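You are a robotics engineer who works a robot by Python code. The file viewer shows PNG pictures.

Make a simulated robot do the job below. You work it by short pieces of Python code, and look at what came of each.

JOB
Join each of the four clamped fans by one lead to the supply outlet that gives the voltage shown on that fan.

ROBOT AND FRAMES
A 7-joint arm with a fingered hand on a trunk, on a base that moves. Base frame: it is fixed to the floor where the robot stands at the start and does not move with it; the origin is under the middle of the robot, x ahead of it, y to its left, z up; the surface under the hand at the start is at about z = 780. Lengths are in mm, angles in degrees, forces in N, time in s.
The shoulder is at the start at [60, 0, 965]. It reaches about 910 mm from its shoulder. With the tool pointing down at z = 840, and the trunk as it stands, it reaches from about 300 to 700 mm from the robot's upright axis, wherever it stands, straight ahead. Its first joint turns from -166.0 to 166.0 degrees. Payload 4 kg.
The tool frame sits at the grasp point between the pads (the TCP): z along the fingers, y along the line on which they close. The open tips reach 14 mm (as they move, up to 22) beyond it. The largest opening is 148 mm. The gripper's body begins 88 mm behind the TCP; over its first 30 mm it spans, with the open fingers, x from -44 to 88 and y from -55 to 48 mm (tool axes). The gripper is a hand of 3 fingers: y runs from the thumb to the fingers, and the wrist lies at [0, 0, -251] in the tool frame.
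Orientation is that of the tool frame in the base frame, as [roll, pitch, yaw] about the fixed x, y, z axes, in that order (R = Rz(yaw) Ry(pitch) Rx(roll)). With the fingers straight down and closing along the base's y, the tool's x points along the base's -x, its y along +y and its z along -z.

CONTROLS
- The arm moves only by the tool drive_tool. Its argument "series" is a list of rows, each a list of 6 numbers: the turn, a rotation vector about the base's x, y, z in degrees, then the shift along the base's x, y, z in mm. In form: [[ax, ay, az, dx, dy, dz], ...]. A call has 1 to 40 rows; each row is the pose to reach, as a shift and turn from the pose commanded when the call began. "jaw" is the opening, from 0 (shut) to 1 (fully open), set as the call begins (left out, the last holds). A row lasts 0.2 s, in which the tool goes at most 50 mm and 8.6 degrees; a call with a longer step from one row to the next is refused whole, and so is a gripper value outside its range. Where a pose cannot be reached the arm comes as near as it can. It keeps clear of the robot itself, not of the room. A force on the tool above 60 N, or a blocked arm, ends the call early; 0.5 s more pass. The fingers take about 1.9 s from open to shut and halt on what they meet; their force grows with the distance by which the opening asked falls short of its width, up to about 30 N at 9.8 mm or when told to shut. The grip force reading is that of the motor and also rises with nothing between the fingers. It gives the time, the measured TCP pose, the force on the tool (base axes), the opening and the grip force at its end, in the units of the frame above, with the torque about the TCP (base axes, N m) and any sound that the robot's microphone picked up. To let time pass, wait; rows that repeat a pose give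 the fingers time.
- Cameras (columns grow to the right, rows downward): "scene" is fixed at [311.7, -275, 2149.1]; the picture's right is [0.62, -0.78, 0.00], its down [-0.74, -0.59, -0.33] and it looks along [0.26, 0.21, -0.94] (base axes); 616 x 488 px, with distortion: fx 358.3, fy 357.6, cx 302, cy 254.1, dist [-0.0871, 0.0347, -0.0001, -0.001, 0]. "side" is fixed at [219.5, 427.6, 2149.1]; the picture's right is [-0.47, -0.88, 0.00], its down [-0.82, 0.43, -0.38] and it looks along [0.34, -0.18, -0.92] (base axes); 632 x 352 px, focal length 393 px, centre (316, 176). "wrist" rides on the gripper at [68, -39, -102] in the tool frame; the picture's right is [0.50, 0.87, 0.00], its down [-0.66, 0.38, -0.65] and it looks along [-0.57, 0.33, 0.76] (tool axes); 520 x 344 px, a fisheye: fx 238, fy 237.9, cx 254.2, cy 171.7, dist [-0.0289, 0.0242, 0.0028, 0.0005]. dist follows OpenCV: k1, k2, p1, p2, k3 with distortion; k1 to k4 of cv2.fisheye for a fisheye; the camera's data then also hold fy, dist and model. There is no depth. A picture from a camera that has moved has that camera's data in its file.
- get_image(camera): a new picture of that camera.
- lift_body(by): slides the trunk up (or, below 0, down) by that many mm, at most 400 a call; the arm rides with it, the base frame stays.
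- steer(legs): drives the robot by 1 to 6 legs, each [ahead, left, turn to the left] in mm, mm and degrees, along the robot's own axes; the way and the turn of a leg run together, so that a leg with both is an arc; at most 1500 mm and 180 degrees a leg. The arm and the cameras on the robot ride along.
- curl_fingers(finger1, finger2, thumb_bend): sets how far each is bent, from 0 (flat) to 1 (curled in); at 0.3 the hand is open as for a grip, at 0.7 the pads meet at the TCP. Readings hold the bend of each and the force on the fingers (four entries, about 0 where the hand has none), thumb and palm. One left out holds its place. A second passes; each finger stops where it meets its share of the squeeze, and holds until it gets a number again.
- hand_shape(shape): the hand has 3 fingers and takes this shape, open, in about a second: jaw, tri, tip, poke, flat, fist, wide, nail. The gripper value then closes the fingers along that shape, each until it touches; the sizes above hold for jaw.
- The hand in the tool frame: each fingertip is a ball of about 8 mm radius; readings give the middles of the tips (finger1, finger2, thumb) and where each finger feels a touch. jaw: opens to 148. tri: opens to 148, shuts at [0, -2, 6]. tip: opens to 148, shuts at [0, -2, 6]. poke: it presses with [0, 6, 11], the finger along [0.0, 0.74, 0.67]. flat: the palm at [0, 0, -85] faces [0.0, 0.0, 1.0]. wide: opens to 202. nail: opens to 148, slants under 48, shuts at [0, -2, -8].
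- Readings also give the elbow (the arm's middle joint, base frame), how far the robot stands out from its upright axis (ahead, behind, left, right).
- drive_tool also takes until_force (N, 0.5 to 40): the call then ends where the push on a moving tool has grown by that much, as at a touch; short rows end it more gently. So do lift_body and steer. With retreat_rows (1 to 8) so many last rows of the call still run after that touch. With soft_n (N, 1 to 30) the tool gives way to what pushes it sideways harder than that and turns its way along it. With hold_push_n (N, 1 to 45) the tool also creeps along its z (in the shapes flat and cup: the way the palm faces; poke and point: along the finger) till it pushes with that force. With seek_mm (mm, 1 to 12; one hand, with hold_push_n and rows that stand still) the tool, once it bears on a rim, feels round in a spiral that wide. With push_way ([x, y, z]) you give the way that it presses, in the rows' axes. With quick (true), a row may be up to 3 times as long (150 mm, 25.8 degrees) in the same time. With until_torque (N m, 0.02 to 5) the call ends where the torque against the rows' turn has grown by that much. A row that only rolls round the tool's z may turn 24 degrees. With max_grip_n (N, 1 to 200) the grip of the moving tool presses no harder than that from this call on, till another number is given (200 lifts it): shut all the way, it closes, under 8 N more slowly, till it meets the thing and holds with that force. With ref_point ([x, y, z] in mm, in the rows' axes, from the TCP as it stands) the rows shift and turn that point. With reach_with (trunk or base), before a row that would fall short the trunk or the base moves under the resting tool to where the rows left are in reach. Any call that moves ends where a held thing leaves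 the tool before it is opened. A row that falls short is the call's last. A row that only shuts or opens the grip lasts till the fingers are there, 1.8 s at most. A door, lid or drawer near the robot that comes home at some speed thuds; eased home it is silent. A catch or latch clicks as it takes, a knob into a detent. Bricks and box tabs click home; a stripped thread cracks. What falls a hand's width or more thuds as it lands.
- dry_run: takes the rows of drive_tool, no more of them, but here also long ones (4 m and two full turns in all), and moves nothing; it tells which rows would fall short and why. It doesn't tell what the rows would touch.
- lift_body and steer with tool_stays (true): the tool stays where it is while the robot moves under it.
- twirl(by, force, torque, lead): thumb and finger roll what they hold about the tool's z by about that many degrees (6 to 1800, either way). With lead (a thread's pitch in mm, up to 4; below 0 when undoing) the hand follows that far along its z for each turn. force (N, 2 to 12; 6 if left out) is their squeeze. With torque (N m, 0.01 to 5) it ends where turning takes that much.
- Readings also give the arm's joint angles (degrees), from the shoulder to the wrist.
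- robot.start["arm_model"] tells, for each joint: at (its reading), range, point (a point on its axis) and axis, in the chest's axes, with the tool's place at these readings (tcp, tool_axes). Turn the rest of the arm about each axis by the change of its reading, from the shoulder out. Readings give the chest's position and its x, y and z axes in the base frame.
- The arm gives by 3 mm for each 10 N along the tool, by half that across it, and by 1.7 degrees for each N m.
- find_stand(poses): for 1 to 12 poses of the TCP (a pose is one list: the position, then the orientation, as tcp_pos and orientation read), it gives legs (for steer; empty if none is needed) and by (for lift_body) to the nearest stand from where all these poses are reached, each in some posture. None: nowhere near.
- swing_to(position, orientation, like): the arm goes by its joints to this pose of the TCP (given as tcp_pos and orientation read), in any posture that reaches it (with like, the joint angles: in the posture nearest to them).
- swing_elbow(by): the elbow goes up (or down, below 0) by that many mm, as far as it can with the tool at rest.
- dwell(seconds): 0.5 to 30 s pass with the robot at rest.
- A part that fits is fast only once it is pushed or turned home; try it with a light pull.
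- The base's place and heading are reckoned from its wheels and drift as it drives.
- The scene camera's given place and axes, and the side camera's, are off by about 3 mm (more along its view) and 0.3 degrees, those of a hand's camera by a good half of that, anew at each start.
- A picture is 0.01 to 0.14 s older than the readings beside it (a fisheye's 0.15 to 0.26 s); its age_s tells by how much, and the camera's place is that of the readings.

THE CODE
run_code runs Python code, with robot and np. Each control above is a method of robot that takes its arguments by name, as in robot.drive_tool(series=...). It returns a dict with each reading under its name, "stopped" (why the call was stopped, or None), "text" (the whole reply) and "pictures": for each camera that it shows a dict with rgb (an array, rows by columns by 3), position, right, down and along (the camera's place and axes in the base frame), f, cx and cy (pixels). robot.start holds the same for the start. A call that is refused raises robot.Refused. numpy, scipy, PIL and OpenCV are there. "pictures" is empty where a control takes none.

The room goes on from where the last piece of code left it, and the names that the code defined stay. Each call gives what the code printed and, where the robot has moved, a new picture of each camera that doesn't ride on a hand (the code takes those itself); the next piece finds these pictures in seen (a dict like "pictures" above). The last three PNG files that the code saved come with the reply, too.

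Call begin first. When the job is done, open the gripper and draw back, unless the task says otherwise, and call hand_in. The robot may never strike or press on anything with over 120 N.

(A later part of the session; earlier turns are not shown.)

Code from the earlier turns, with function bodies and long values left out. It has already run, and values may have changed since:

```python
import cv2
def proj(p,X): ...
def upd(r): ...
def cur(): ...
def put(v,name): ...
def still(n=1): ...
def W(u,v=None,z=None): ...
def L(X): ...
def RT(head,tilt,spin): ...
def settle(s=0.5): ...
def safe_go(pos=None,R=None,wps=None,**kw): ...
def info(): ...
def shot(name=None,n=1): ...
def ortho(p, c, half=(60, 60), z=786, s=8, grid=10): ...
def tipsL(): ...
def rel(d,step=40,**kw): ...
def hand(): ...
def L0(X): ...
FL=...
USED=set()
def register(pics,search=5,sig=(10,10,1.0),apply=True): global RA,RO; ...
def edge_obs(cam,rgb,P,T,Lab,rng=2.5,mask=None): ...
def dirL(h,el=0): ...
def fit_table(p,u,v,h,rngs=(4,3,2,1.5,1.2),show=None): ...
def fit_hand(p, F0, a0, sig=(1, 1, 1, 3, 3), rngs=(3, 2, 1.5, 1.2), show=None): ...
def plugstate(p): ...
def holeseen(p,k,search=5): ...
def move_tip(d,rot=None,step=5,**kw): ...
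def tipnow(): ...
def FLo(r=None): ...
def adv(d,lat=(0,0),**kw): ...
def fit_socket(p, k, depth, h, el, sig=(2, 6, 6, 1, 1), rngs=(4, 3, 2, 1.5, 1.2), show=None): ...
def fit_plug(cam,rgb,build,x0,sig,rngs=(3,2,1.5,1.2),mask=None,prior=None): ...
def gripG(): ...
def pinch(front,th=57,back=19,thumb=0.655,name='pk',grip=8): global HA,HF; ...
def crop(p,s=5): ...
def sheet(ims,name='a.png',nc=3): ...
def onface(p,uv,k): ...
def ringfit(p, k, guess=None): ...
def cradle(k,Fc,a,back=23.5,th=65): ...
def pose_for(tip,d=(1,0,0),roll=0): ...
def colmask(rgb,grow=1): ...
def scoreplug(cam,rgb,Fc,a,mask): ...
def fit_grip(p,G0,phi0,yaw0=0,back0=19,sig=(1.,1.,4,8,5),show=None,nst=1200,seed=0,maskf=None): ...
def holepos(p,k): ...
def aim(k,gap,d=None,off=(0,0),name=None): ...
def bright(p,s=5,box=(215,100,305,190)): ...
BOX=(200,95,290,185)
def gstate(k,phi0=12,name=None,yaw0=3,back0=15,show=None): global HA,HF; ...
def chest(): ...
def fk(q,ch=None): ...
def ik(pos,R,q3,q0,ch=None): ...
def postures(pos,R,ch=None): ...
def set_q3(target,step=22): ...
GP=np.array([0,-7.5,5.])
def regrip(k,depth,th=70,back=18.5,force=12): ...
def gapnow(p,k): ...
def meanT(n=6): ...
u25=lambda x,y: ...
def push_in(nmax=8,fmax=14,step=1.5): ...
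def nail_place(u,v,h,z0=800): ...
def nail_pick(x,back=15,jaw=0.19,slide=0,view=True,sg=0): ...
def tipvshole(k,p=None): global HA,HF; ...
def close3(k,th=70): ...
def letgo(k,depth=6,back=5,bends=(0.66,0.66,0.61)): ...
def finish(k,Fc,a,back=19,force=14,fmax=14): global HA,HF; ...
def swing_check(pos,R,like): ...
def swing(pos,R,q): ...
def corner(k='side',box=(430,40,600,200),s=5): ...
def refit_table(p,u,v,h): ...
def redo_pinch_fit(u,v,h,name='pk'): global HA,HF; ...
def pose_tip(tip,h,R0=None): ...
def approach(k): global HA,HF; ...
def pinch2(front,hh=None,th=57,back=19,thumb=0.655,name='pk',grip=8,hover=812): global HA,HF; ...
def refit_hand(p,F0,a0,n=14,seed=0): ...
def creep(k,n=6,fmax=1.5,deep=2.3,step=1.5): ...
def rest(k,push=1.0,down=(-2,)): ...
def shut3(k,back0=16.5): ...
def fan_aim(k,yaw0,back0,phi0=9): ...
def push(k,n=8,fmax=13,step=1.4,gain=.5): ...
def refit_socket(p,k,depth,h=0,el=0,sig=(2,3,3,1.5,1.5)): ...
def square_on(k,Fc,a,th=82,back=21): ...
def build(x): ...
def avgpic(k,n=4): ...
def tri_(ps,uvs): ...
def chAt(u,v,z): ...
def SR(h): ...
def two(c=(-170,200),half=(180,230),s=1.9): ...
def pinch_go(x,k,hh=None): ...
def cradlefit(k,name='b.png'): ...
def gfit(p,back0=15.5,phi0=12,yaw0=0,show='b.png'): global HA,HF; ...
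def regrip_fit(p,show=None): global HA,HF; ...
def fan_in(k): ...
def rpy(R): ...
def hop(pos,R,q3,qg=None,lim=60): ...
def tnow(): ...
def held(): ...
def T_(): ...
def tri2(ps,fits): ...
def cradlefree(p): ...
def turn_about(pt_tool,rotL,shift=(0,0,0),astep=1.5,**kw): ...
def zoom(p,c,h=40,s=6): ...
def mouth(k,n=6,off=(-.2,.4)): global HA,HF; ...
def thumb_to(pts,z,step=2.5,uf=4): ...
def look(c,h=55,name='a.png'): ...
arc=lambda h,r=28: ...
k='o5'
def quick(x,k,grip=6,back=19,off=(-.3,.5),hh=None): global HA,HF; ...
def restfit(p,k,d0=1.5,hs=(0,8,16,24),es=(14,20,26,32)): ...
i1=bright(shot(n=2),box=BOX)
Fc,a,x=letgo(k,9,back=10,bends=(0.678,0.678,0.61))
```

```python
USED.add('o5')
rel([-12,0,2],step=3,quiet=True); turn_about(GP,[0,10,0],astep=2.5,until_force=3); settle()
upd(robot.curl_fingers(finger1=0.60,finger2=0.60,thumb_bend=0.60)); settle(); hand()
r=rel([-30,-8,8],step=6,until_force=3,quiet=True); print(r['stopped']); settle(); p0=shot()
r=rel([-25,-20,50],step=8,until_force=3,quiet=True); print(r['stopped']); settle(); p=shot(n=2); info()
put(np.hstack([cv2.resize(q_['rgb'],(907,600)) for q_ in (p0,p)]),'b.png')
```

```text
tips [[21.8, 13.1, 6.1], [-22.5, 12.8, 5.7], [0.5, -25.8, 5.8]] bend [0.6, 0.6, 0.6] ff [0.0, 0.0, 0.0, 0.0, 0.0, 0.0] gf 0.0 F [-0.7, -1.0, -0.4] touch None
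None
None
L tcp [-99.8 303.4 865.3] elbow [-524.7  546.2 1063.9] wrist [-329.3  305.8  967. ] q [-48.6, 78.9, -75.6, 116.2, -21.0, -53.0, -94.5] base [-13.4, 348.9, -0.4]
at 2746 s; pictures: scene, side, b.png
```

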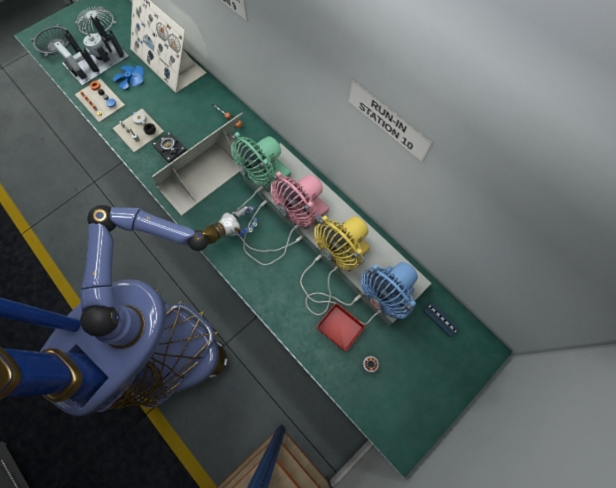

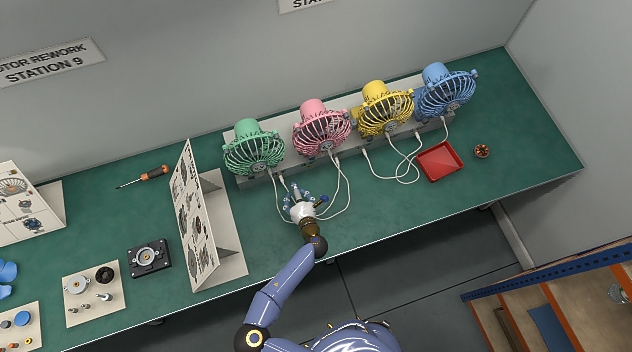

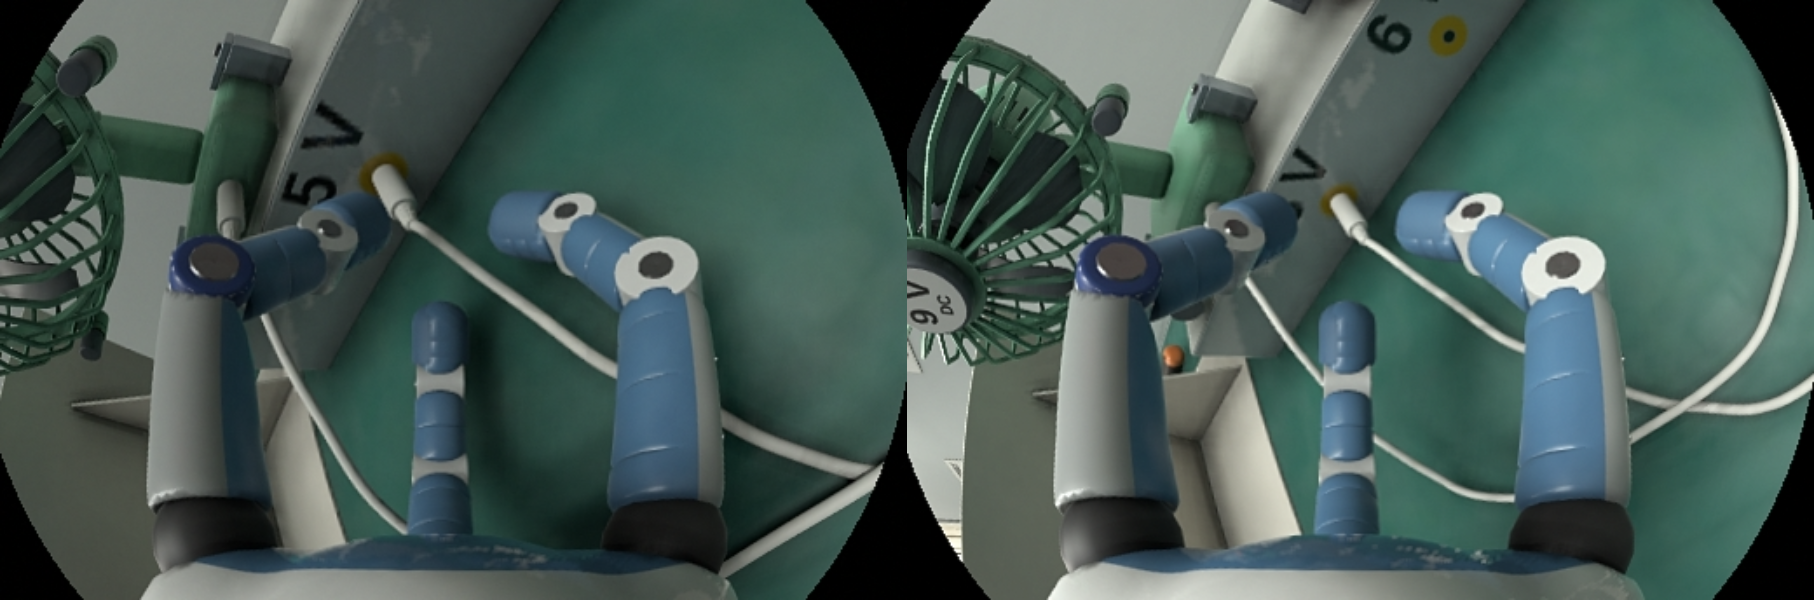

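```python
safe_go(wps=[(W(-170,280,920),RT(0,55,-90)),(W(-260,20,980),RT(-20,50,-90))],step=25,astep=5,quiet=True); settle(); info()
def layout(c=(-150,300),half=(190,320),s=2.6,cam='side'):
    im=ortho(avgpic(cam,2),c,half,z=783,s=s,grid=50)
    px=lambda u,v:(int((c[1]+half[1]-v)*s),int((c[0]+half[0]-u)*s))
    cv2.polylines(im,[np.array([px(-279,169),px(-264,592),px(-74,585),px(-88,162)],np.int32)],True,(255,80,80),1); return im
put(layout(),'a.png'); put(layout(cam='scene'),'b.png')
```

```text
L tcp [-260.3   19.6  978.7] elbow [-491.5  402.5 1210.4] wrist [-440.8   85.8 1140. ] q [-24.0, 53.6, -94.0, 122.2, -70.9, -62.1, -87.5] base [-13.4, 348.9, -0.4]
at 2750 s; pictures: scene, side, a.png, b.png
```

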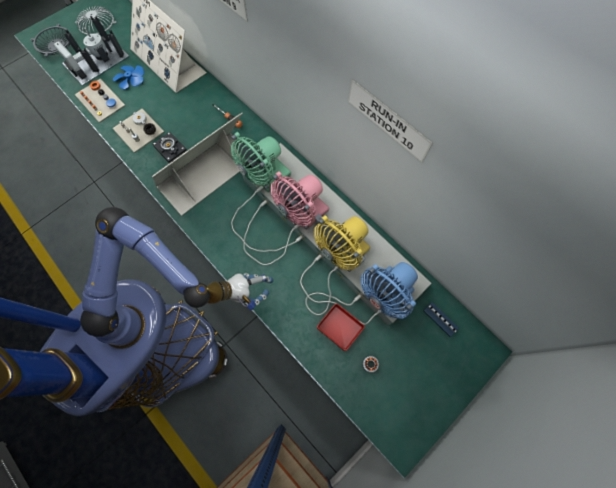

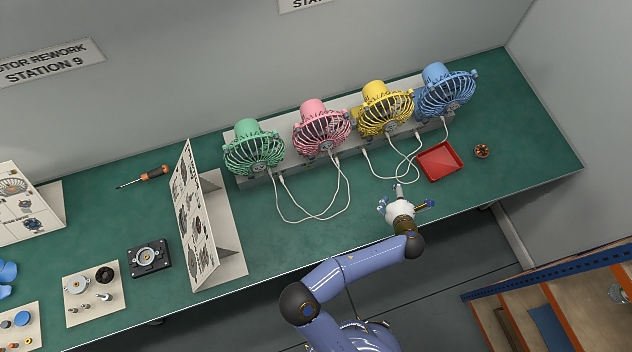

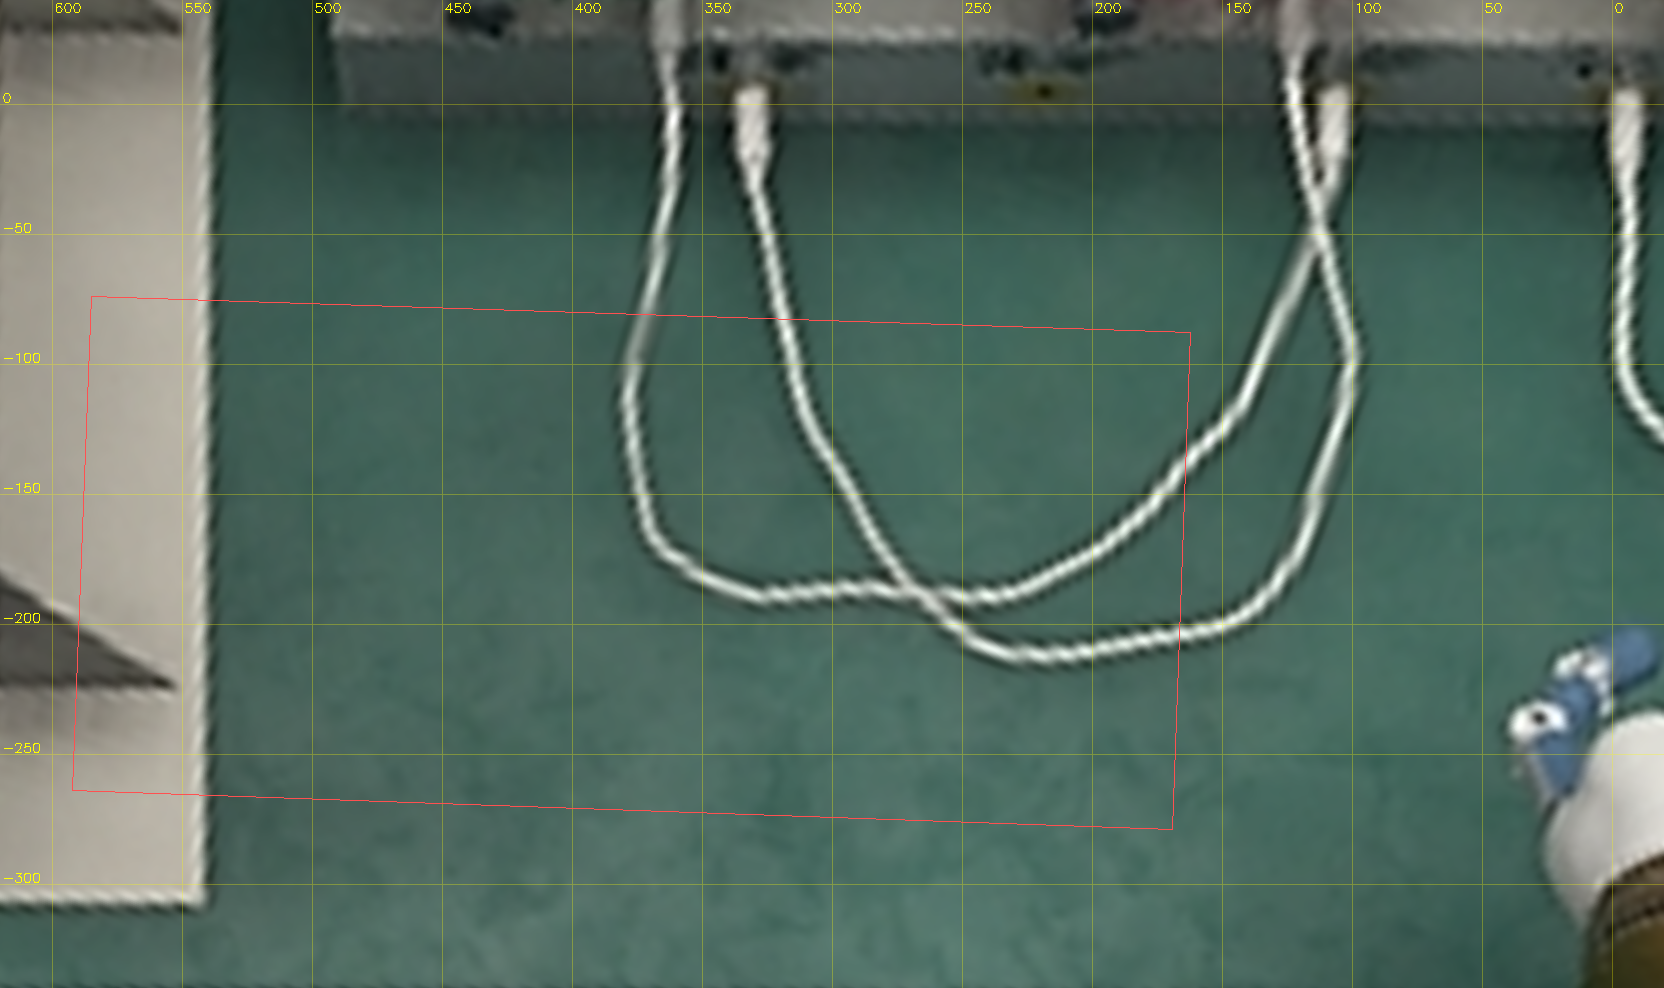

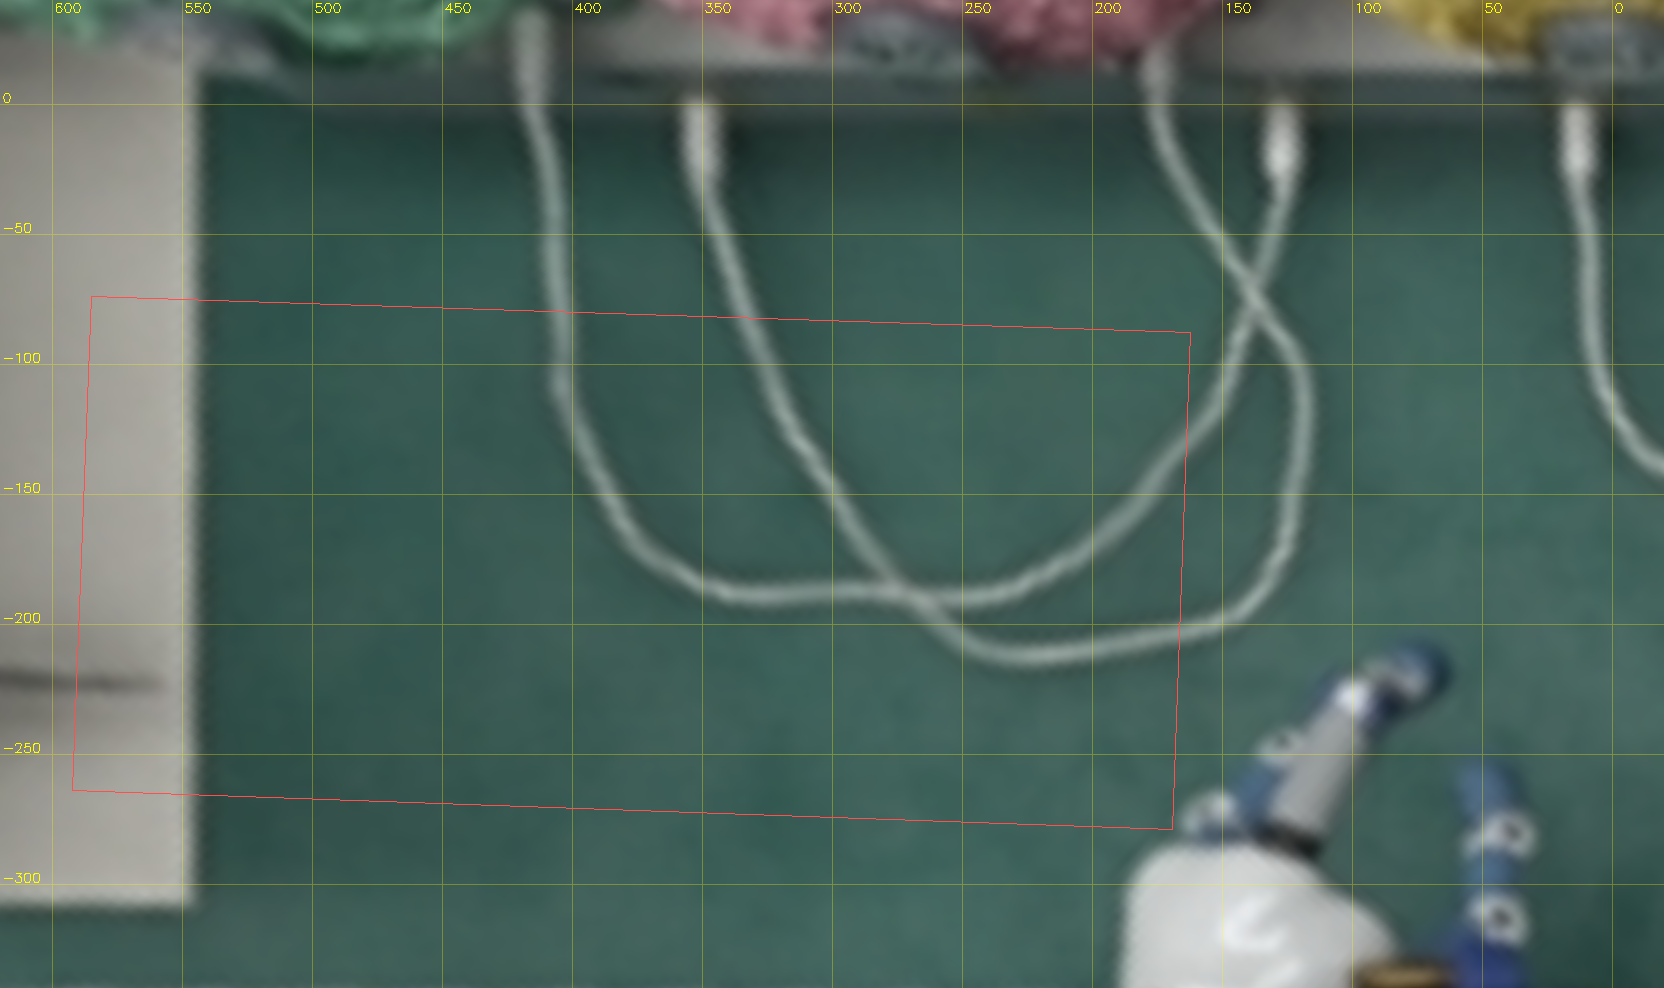

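```python
R=RT(0,42,-90); safe_go(W(-170,225,900),R,step=25,astep=5,quiet=True)
upd(robot.hand_shape(shape='poke'))
thumb_to([(-145,235)],802,step=10,uf=4)
r=rel([0,0,-20],step=1.5,until_force=1.5,quiet=True); zt=tipsL()[2][2]; print(zt,FLo())
thumb_to([(-155,170),(-158,115)],zt+.7,step=4,uf=3.5)
thumb_to([(-152,75)],zt+.7,step=3,uf=3)
put(layout(),'a.png'); p=shot(); put(cv2.resize(p['rgb'],(907,600)),'b.png')
```

```text
None [-145.2  236.   802. ] [ 0.2 -0.4  0.7]
787.5136388057836 [1.1 0.2 0. ]
None [-159.5  114.   788.5] [-0.1 -0.  -0.1]
None [-152.4   74.4  786.7] [1.2 1.2 1.7]
at 2772 s; pictures: scene, side, a.png, b.png
```

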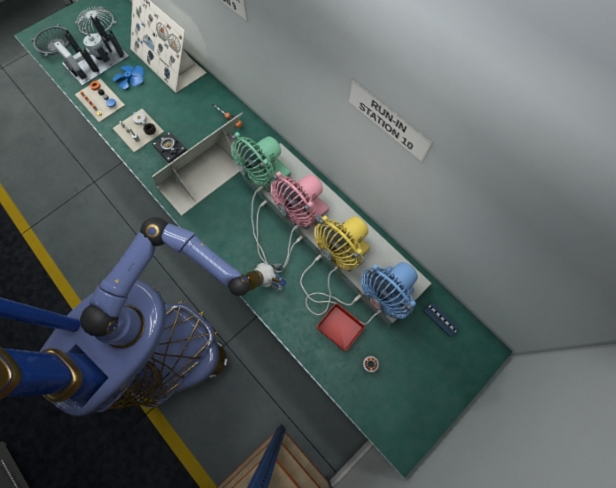

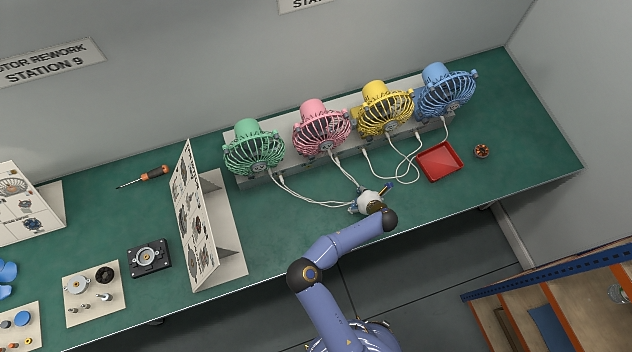

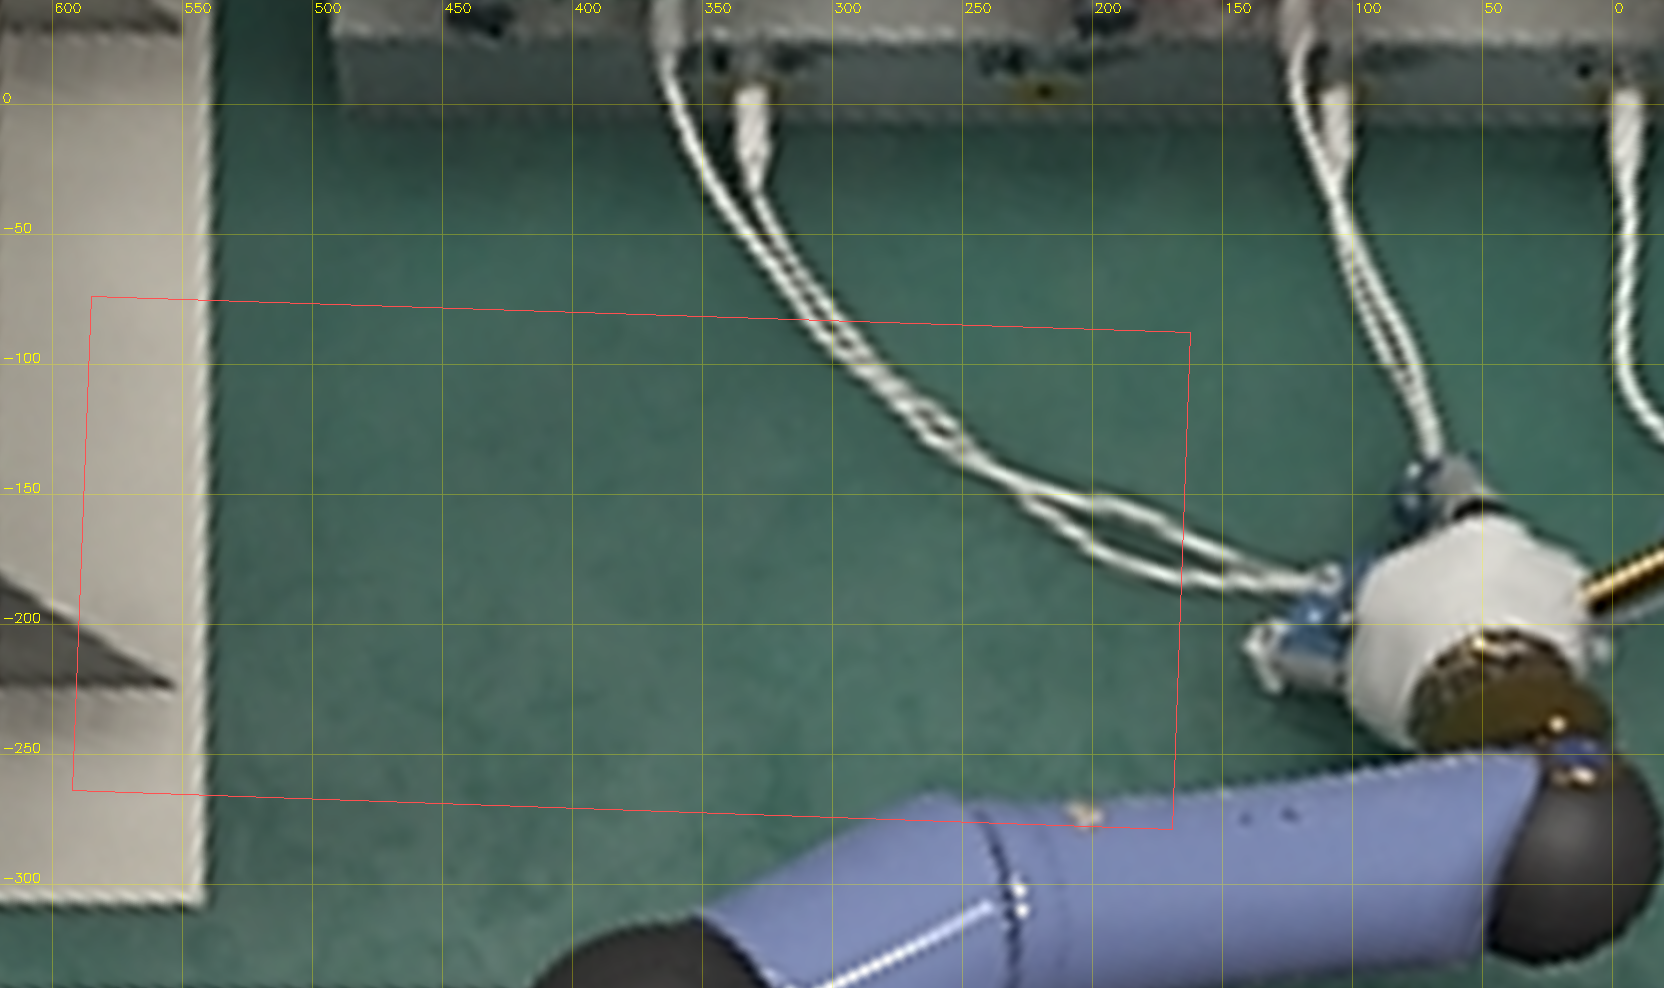

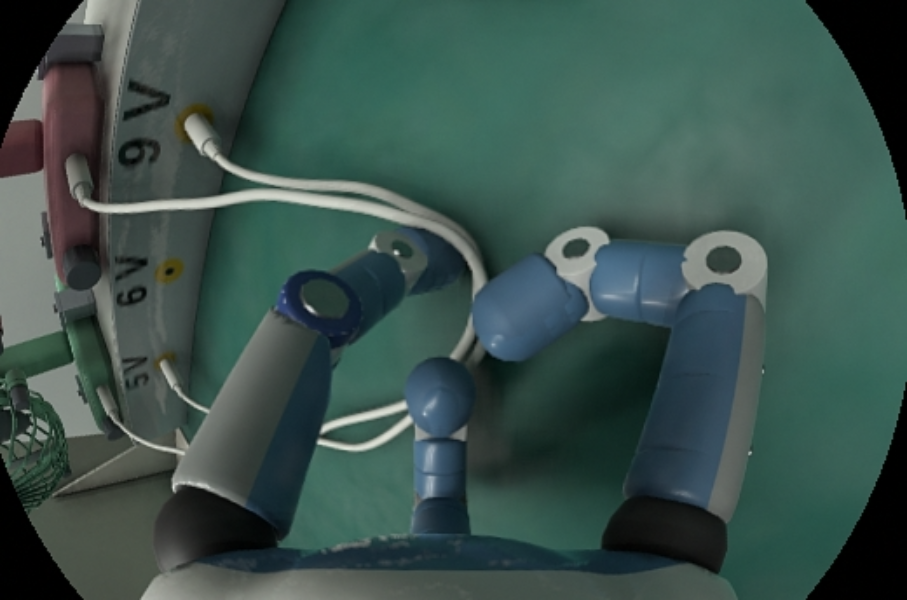

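```python
thumb_to([(-135,50),(-112,32)],zt+1.2,step=3,uf=2.5)
put(layout(),'a.png'); p=shot(); put(cv2.resize(p['rgb'],(907,600)),'b.png')
```

```text
None [-111.8   34.1  788.3] [ 0.1  0.5 -1.2]
at 2776 s; pictures: scene, side, a.png, b.png
```

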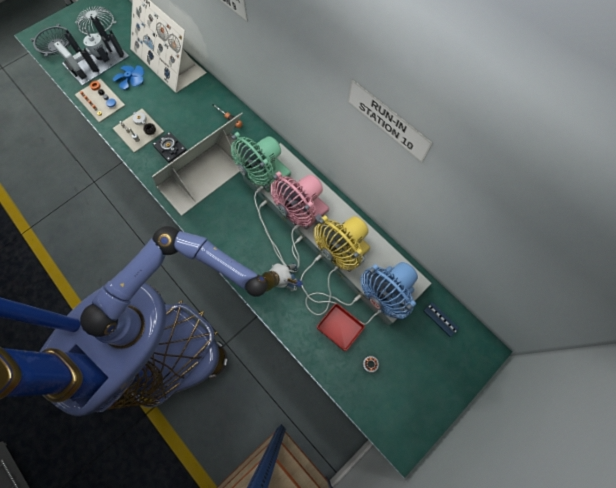

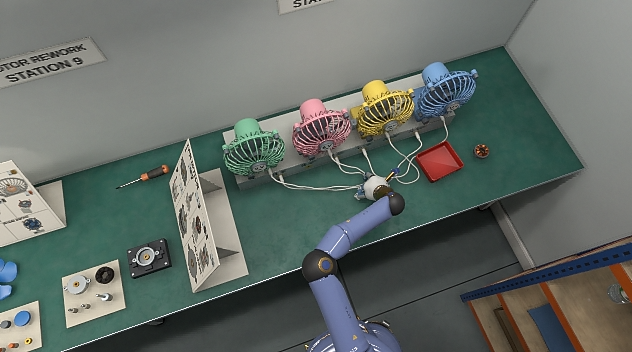

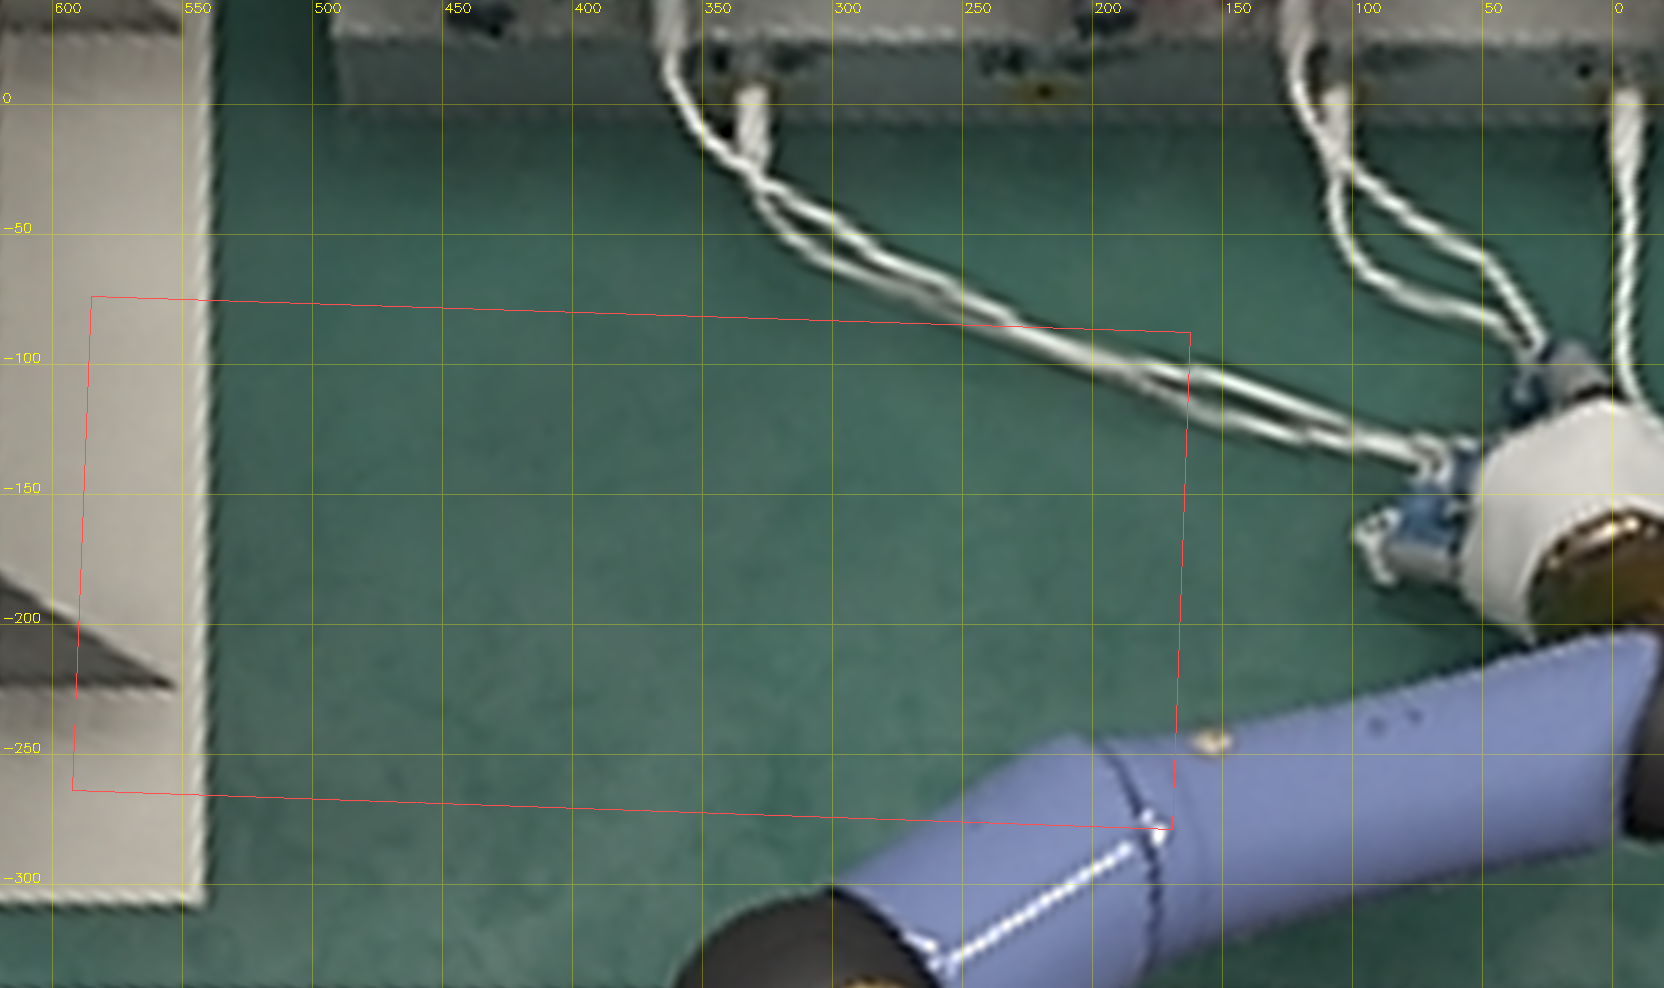

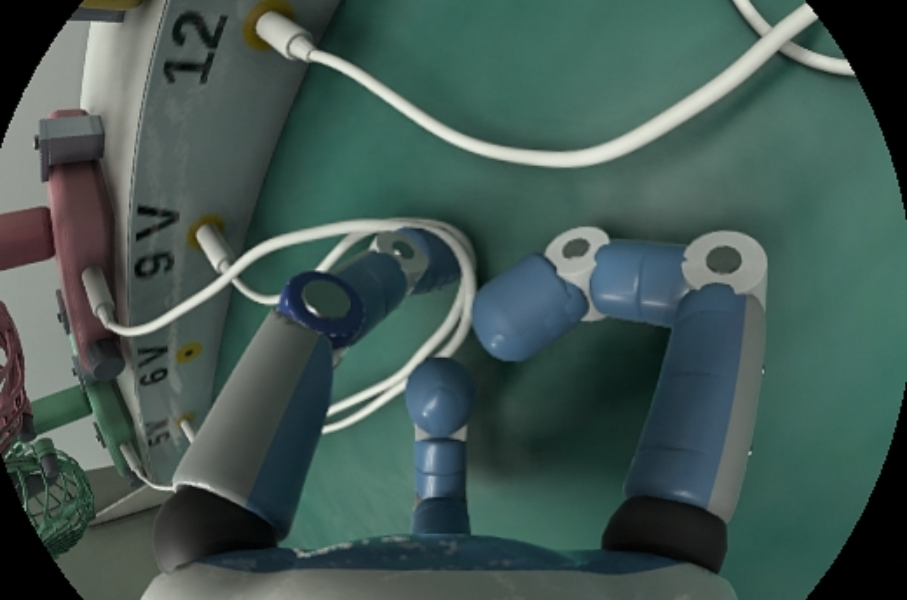

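```python
thumb_to([(-108,42)],zt+3,step=3,uf=3); settle()
r=rel([0,4,45],step=5,until_force=3,quiet=True); print(r['stopped']); rel([-60,-20,50],step=15,quiet=True); upd(robot.dwell(seconds=2))
put(layout(),'a.png'); p=shot(); put(cv2.resize(p['rgb'],(907,600)),'b.png')
```

```text
None [-107.3   40.8  791.3] [-0.5  0.5 -0.1]
None
at 2784 s; pictures: scene, side, a.png, b.png
```

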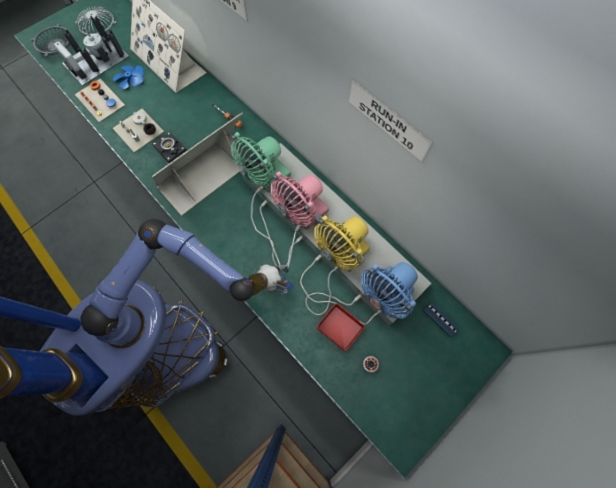

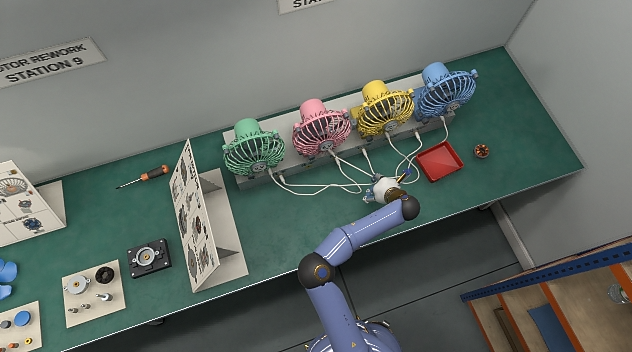

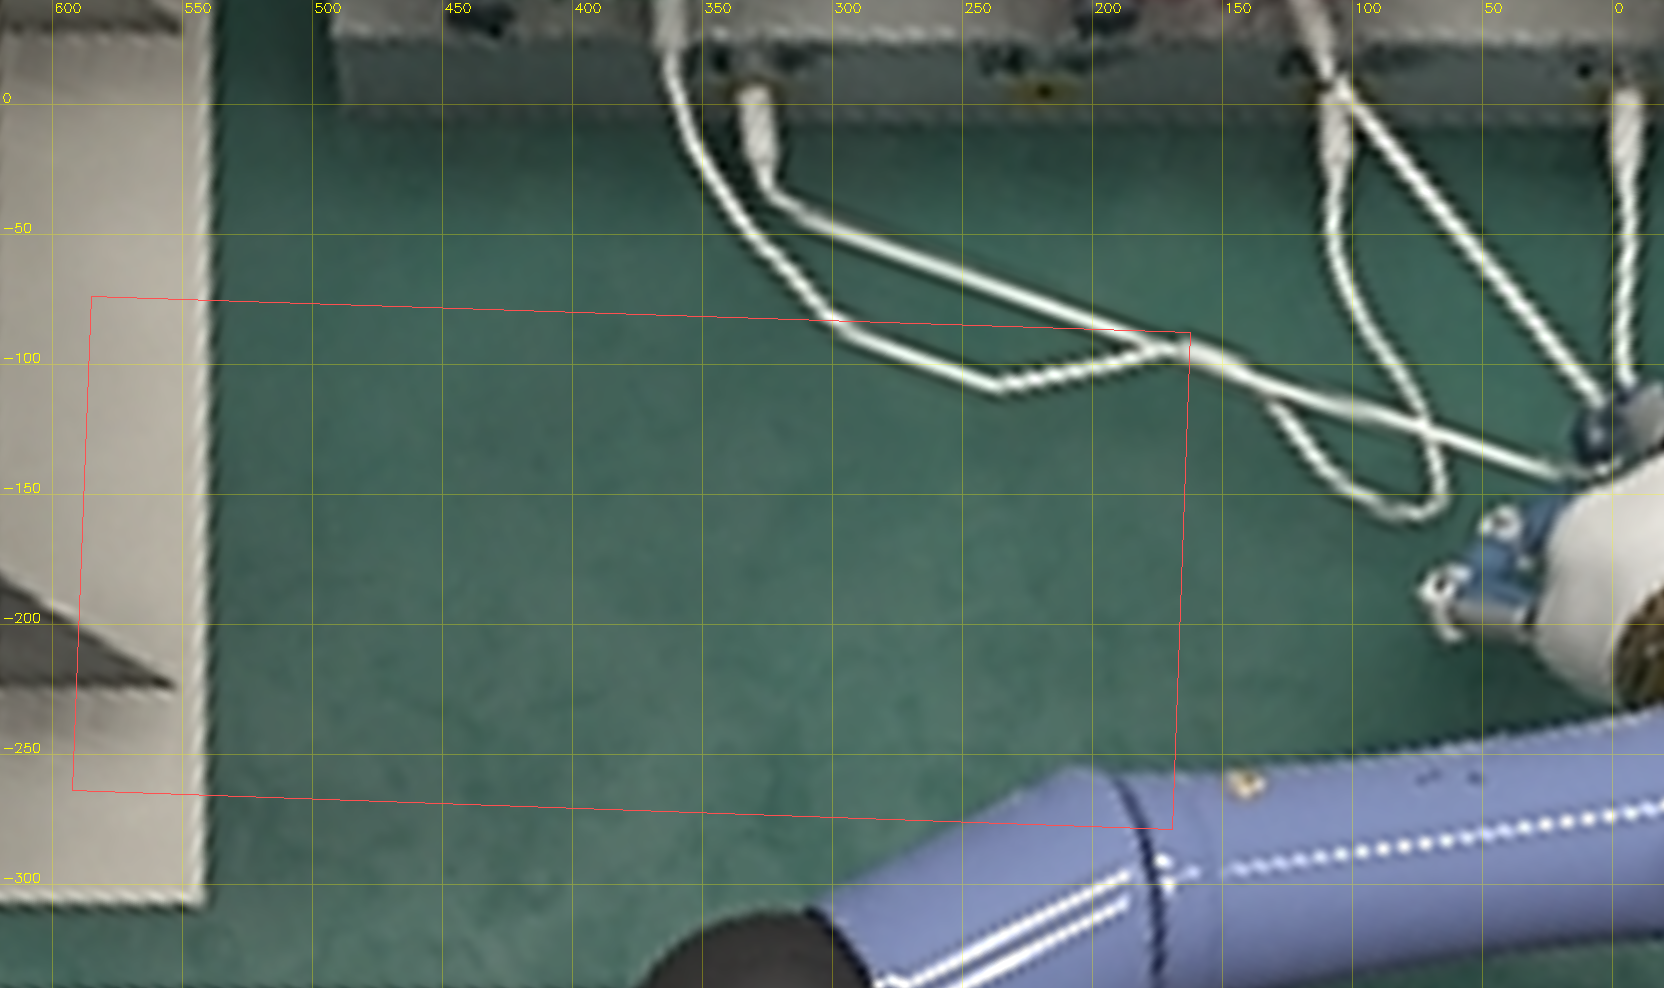

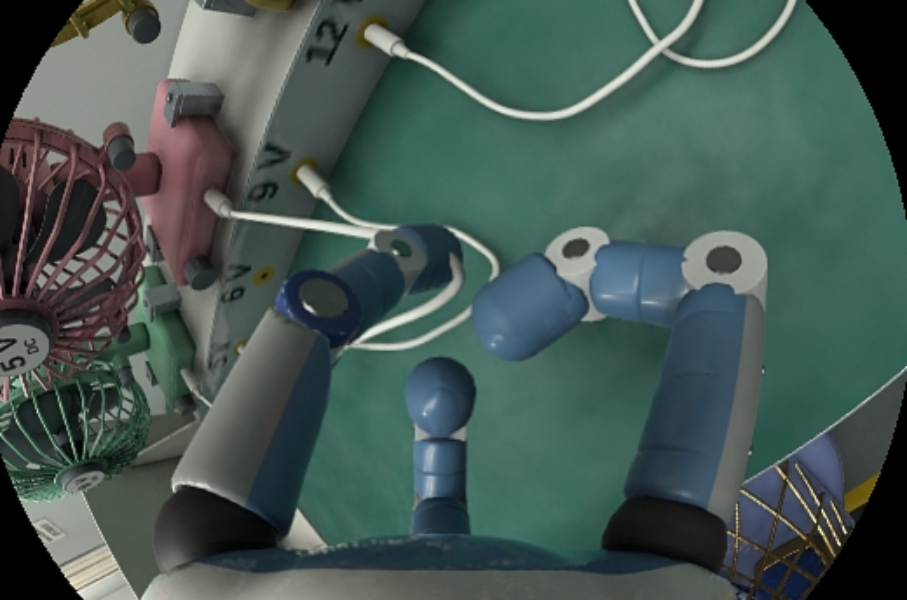

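```python
hand(); print(FLo(),tipsL()[2])
r=rel([35,35,-25],step=6,quiet=True); settle(); hand(); print(FLo(),tipsL()[2])
p=shot(); put(cv2.resize(p['rgb'],(907,600)),'b.png')
```

```text
tips [[16.5, 9.6, -32.4], [-16.6, 10.1, -32.0], [-0.5, -0.2, 5.4]] bend [0.78, 0.78, 0.89] ff [0.0, 0.1, 0.0, 0.1, 0.0, 0.0] gf 0.0 F [18.2, 11.5, -2.3] touch None
[15.3 13.4 -2.5] [-159.2   32.5  885. ]
tips [[16.5, 9.6, -32.4], [-16.6, 10.1, -32.0], [-0.5, -0.2, 5.4]] bend [0.78, 0.78, 0.9] ff [0.1, 0.0, 0.1, 0.0, 0.0, 0.0] gf 0.0 F [-0.1, -0.4, 0.4] touch None
[-0.3  0.3 -0.1] [-133.6   60.3  862.3]
at 2787 s; pictures: scene, side, b.png
```

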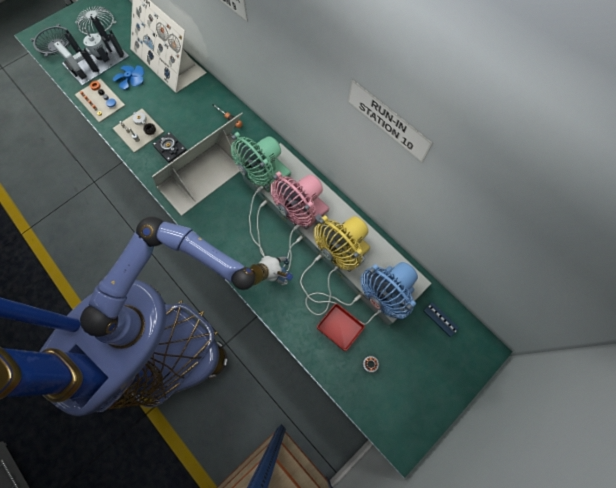

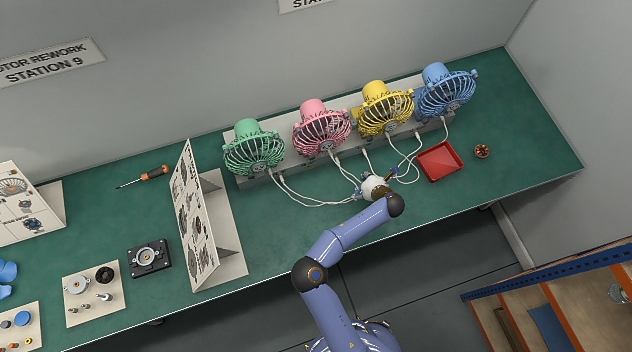

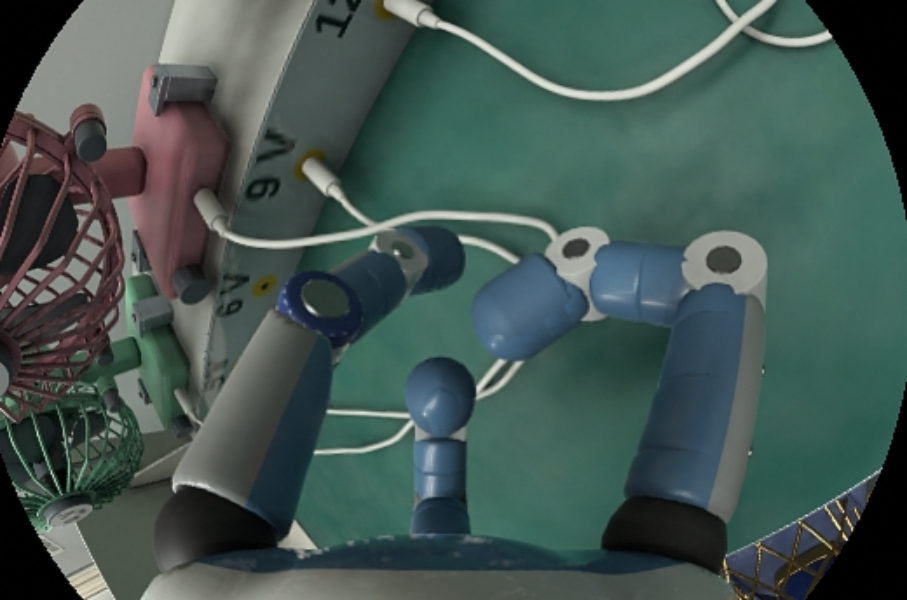

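```python
r=rel([-20,0,45],step=8,until_force=3,quiet=True); print(r['stopped'],FLo())
upd(robot.hand_shape(shape='jaw')); upd(robot.curl_fingers(finger1=0.62,finger2=0.62,thumb_bend=0.60))
ps=[];fs=[];ims=[]; k='jP'
for P,h,th in [((-95,165,893),20,72),((-70,175,880),25,78),((-85,150,900),-5,70)]:
    r=safe_go(W(*P),RT(h,th,-90),step=10,astep=4,quiet=True,until_force=3); settle(); print(r['stopped'],FLo()); q_=shot(n=3); ps.append(q_)
    try: register([q_],search=8,sig=(10,10,.1),apply=False)
    except Exception: print('no features')
    F_,a_,x_=refit_socket(q_,k,9); fs.append((F_,a_))
    uv=np.ravel(proj(q_,W(FL[k]))).round().astype(int); ims.append(cv2.resize(np.pad(q_['rgb'],((50,50),(50,50),(0,0)))[uv[1]+20:uv[1]+95,uv[0]+20:uv[0]+95],None,fx=8,fy=8,interpolation=cv2.INTER_CUBIC))
print(np.round(tri2(ps,fs),1)); put(np.hstack(ims),'a.png'); put(np.hstack([cv2.resize(q_['rgb'],(650,430)) for q_ in ps]),'b.png')
```

```text
None [-0.6 -0.8  0.2]
None [-0.  -0.3 -0.2]
no features
socket refit depth,head,elev,dv,dz [7.1 2.3 0.8 1.5 0.5] 68 0.24
None [-0.3  0.3  0.3]
no features
socket refit depth,head,elev,dv,dz [6.9 2.3 1.1 1.1 0.7] 64 0.23
None [ 0.5  0.2 -0.3]
no features
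socket refit depth,head,elev,dv,dz [8.1 2.6 1.1 1.  0.3] 67 0.21
[[ 19.2 137.9 872.6]
 [  9.6 137.4 872.5]
 [-16.5 136.  872.5]
 [-26.4 135.5 872.5]]
at 2802 s; pictures: scene, side, a.png, b.png
```

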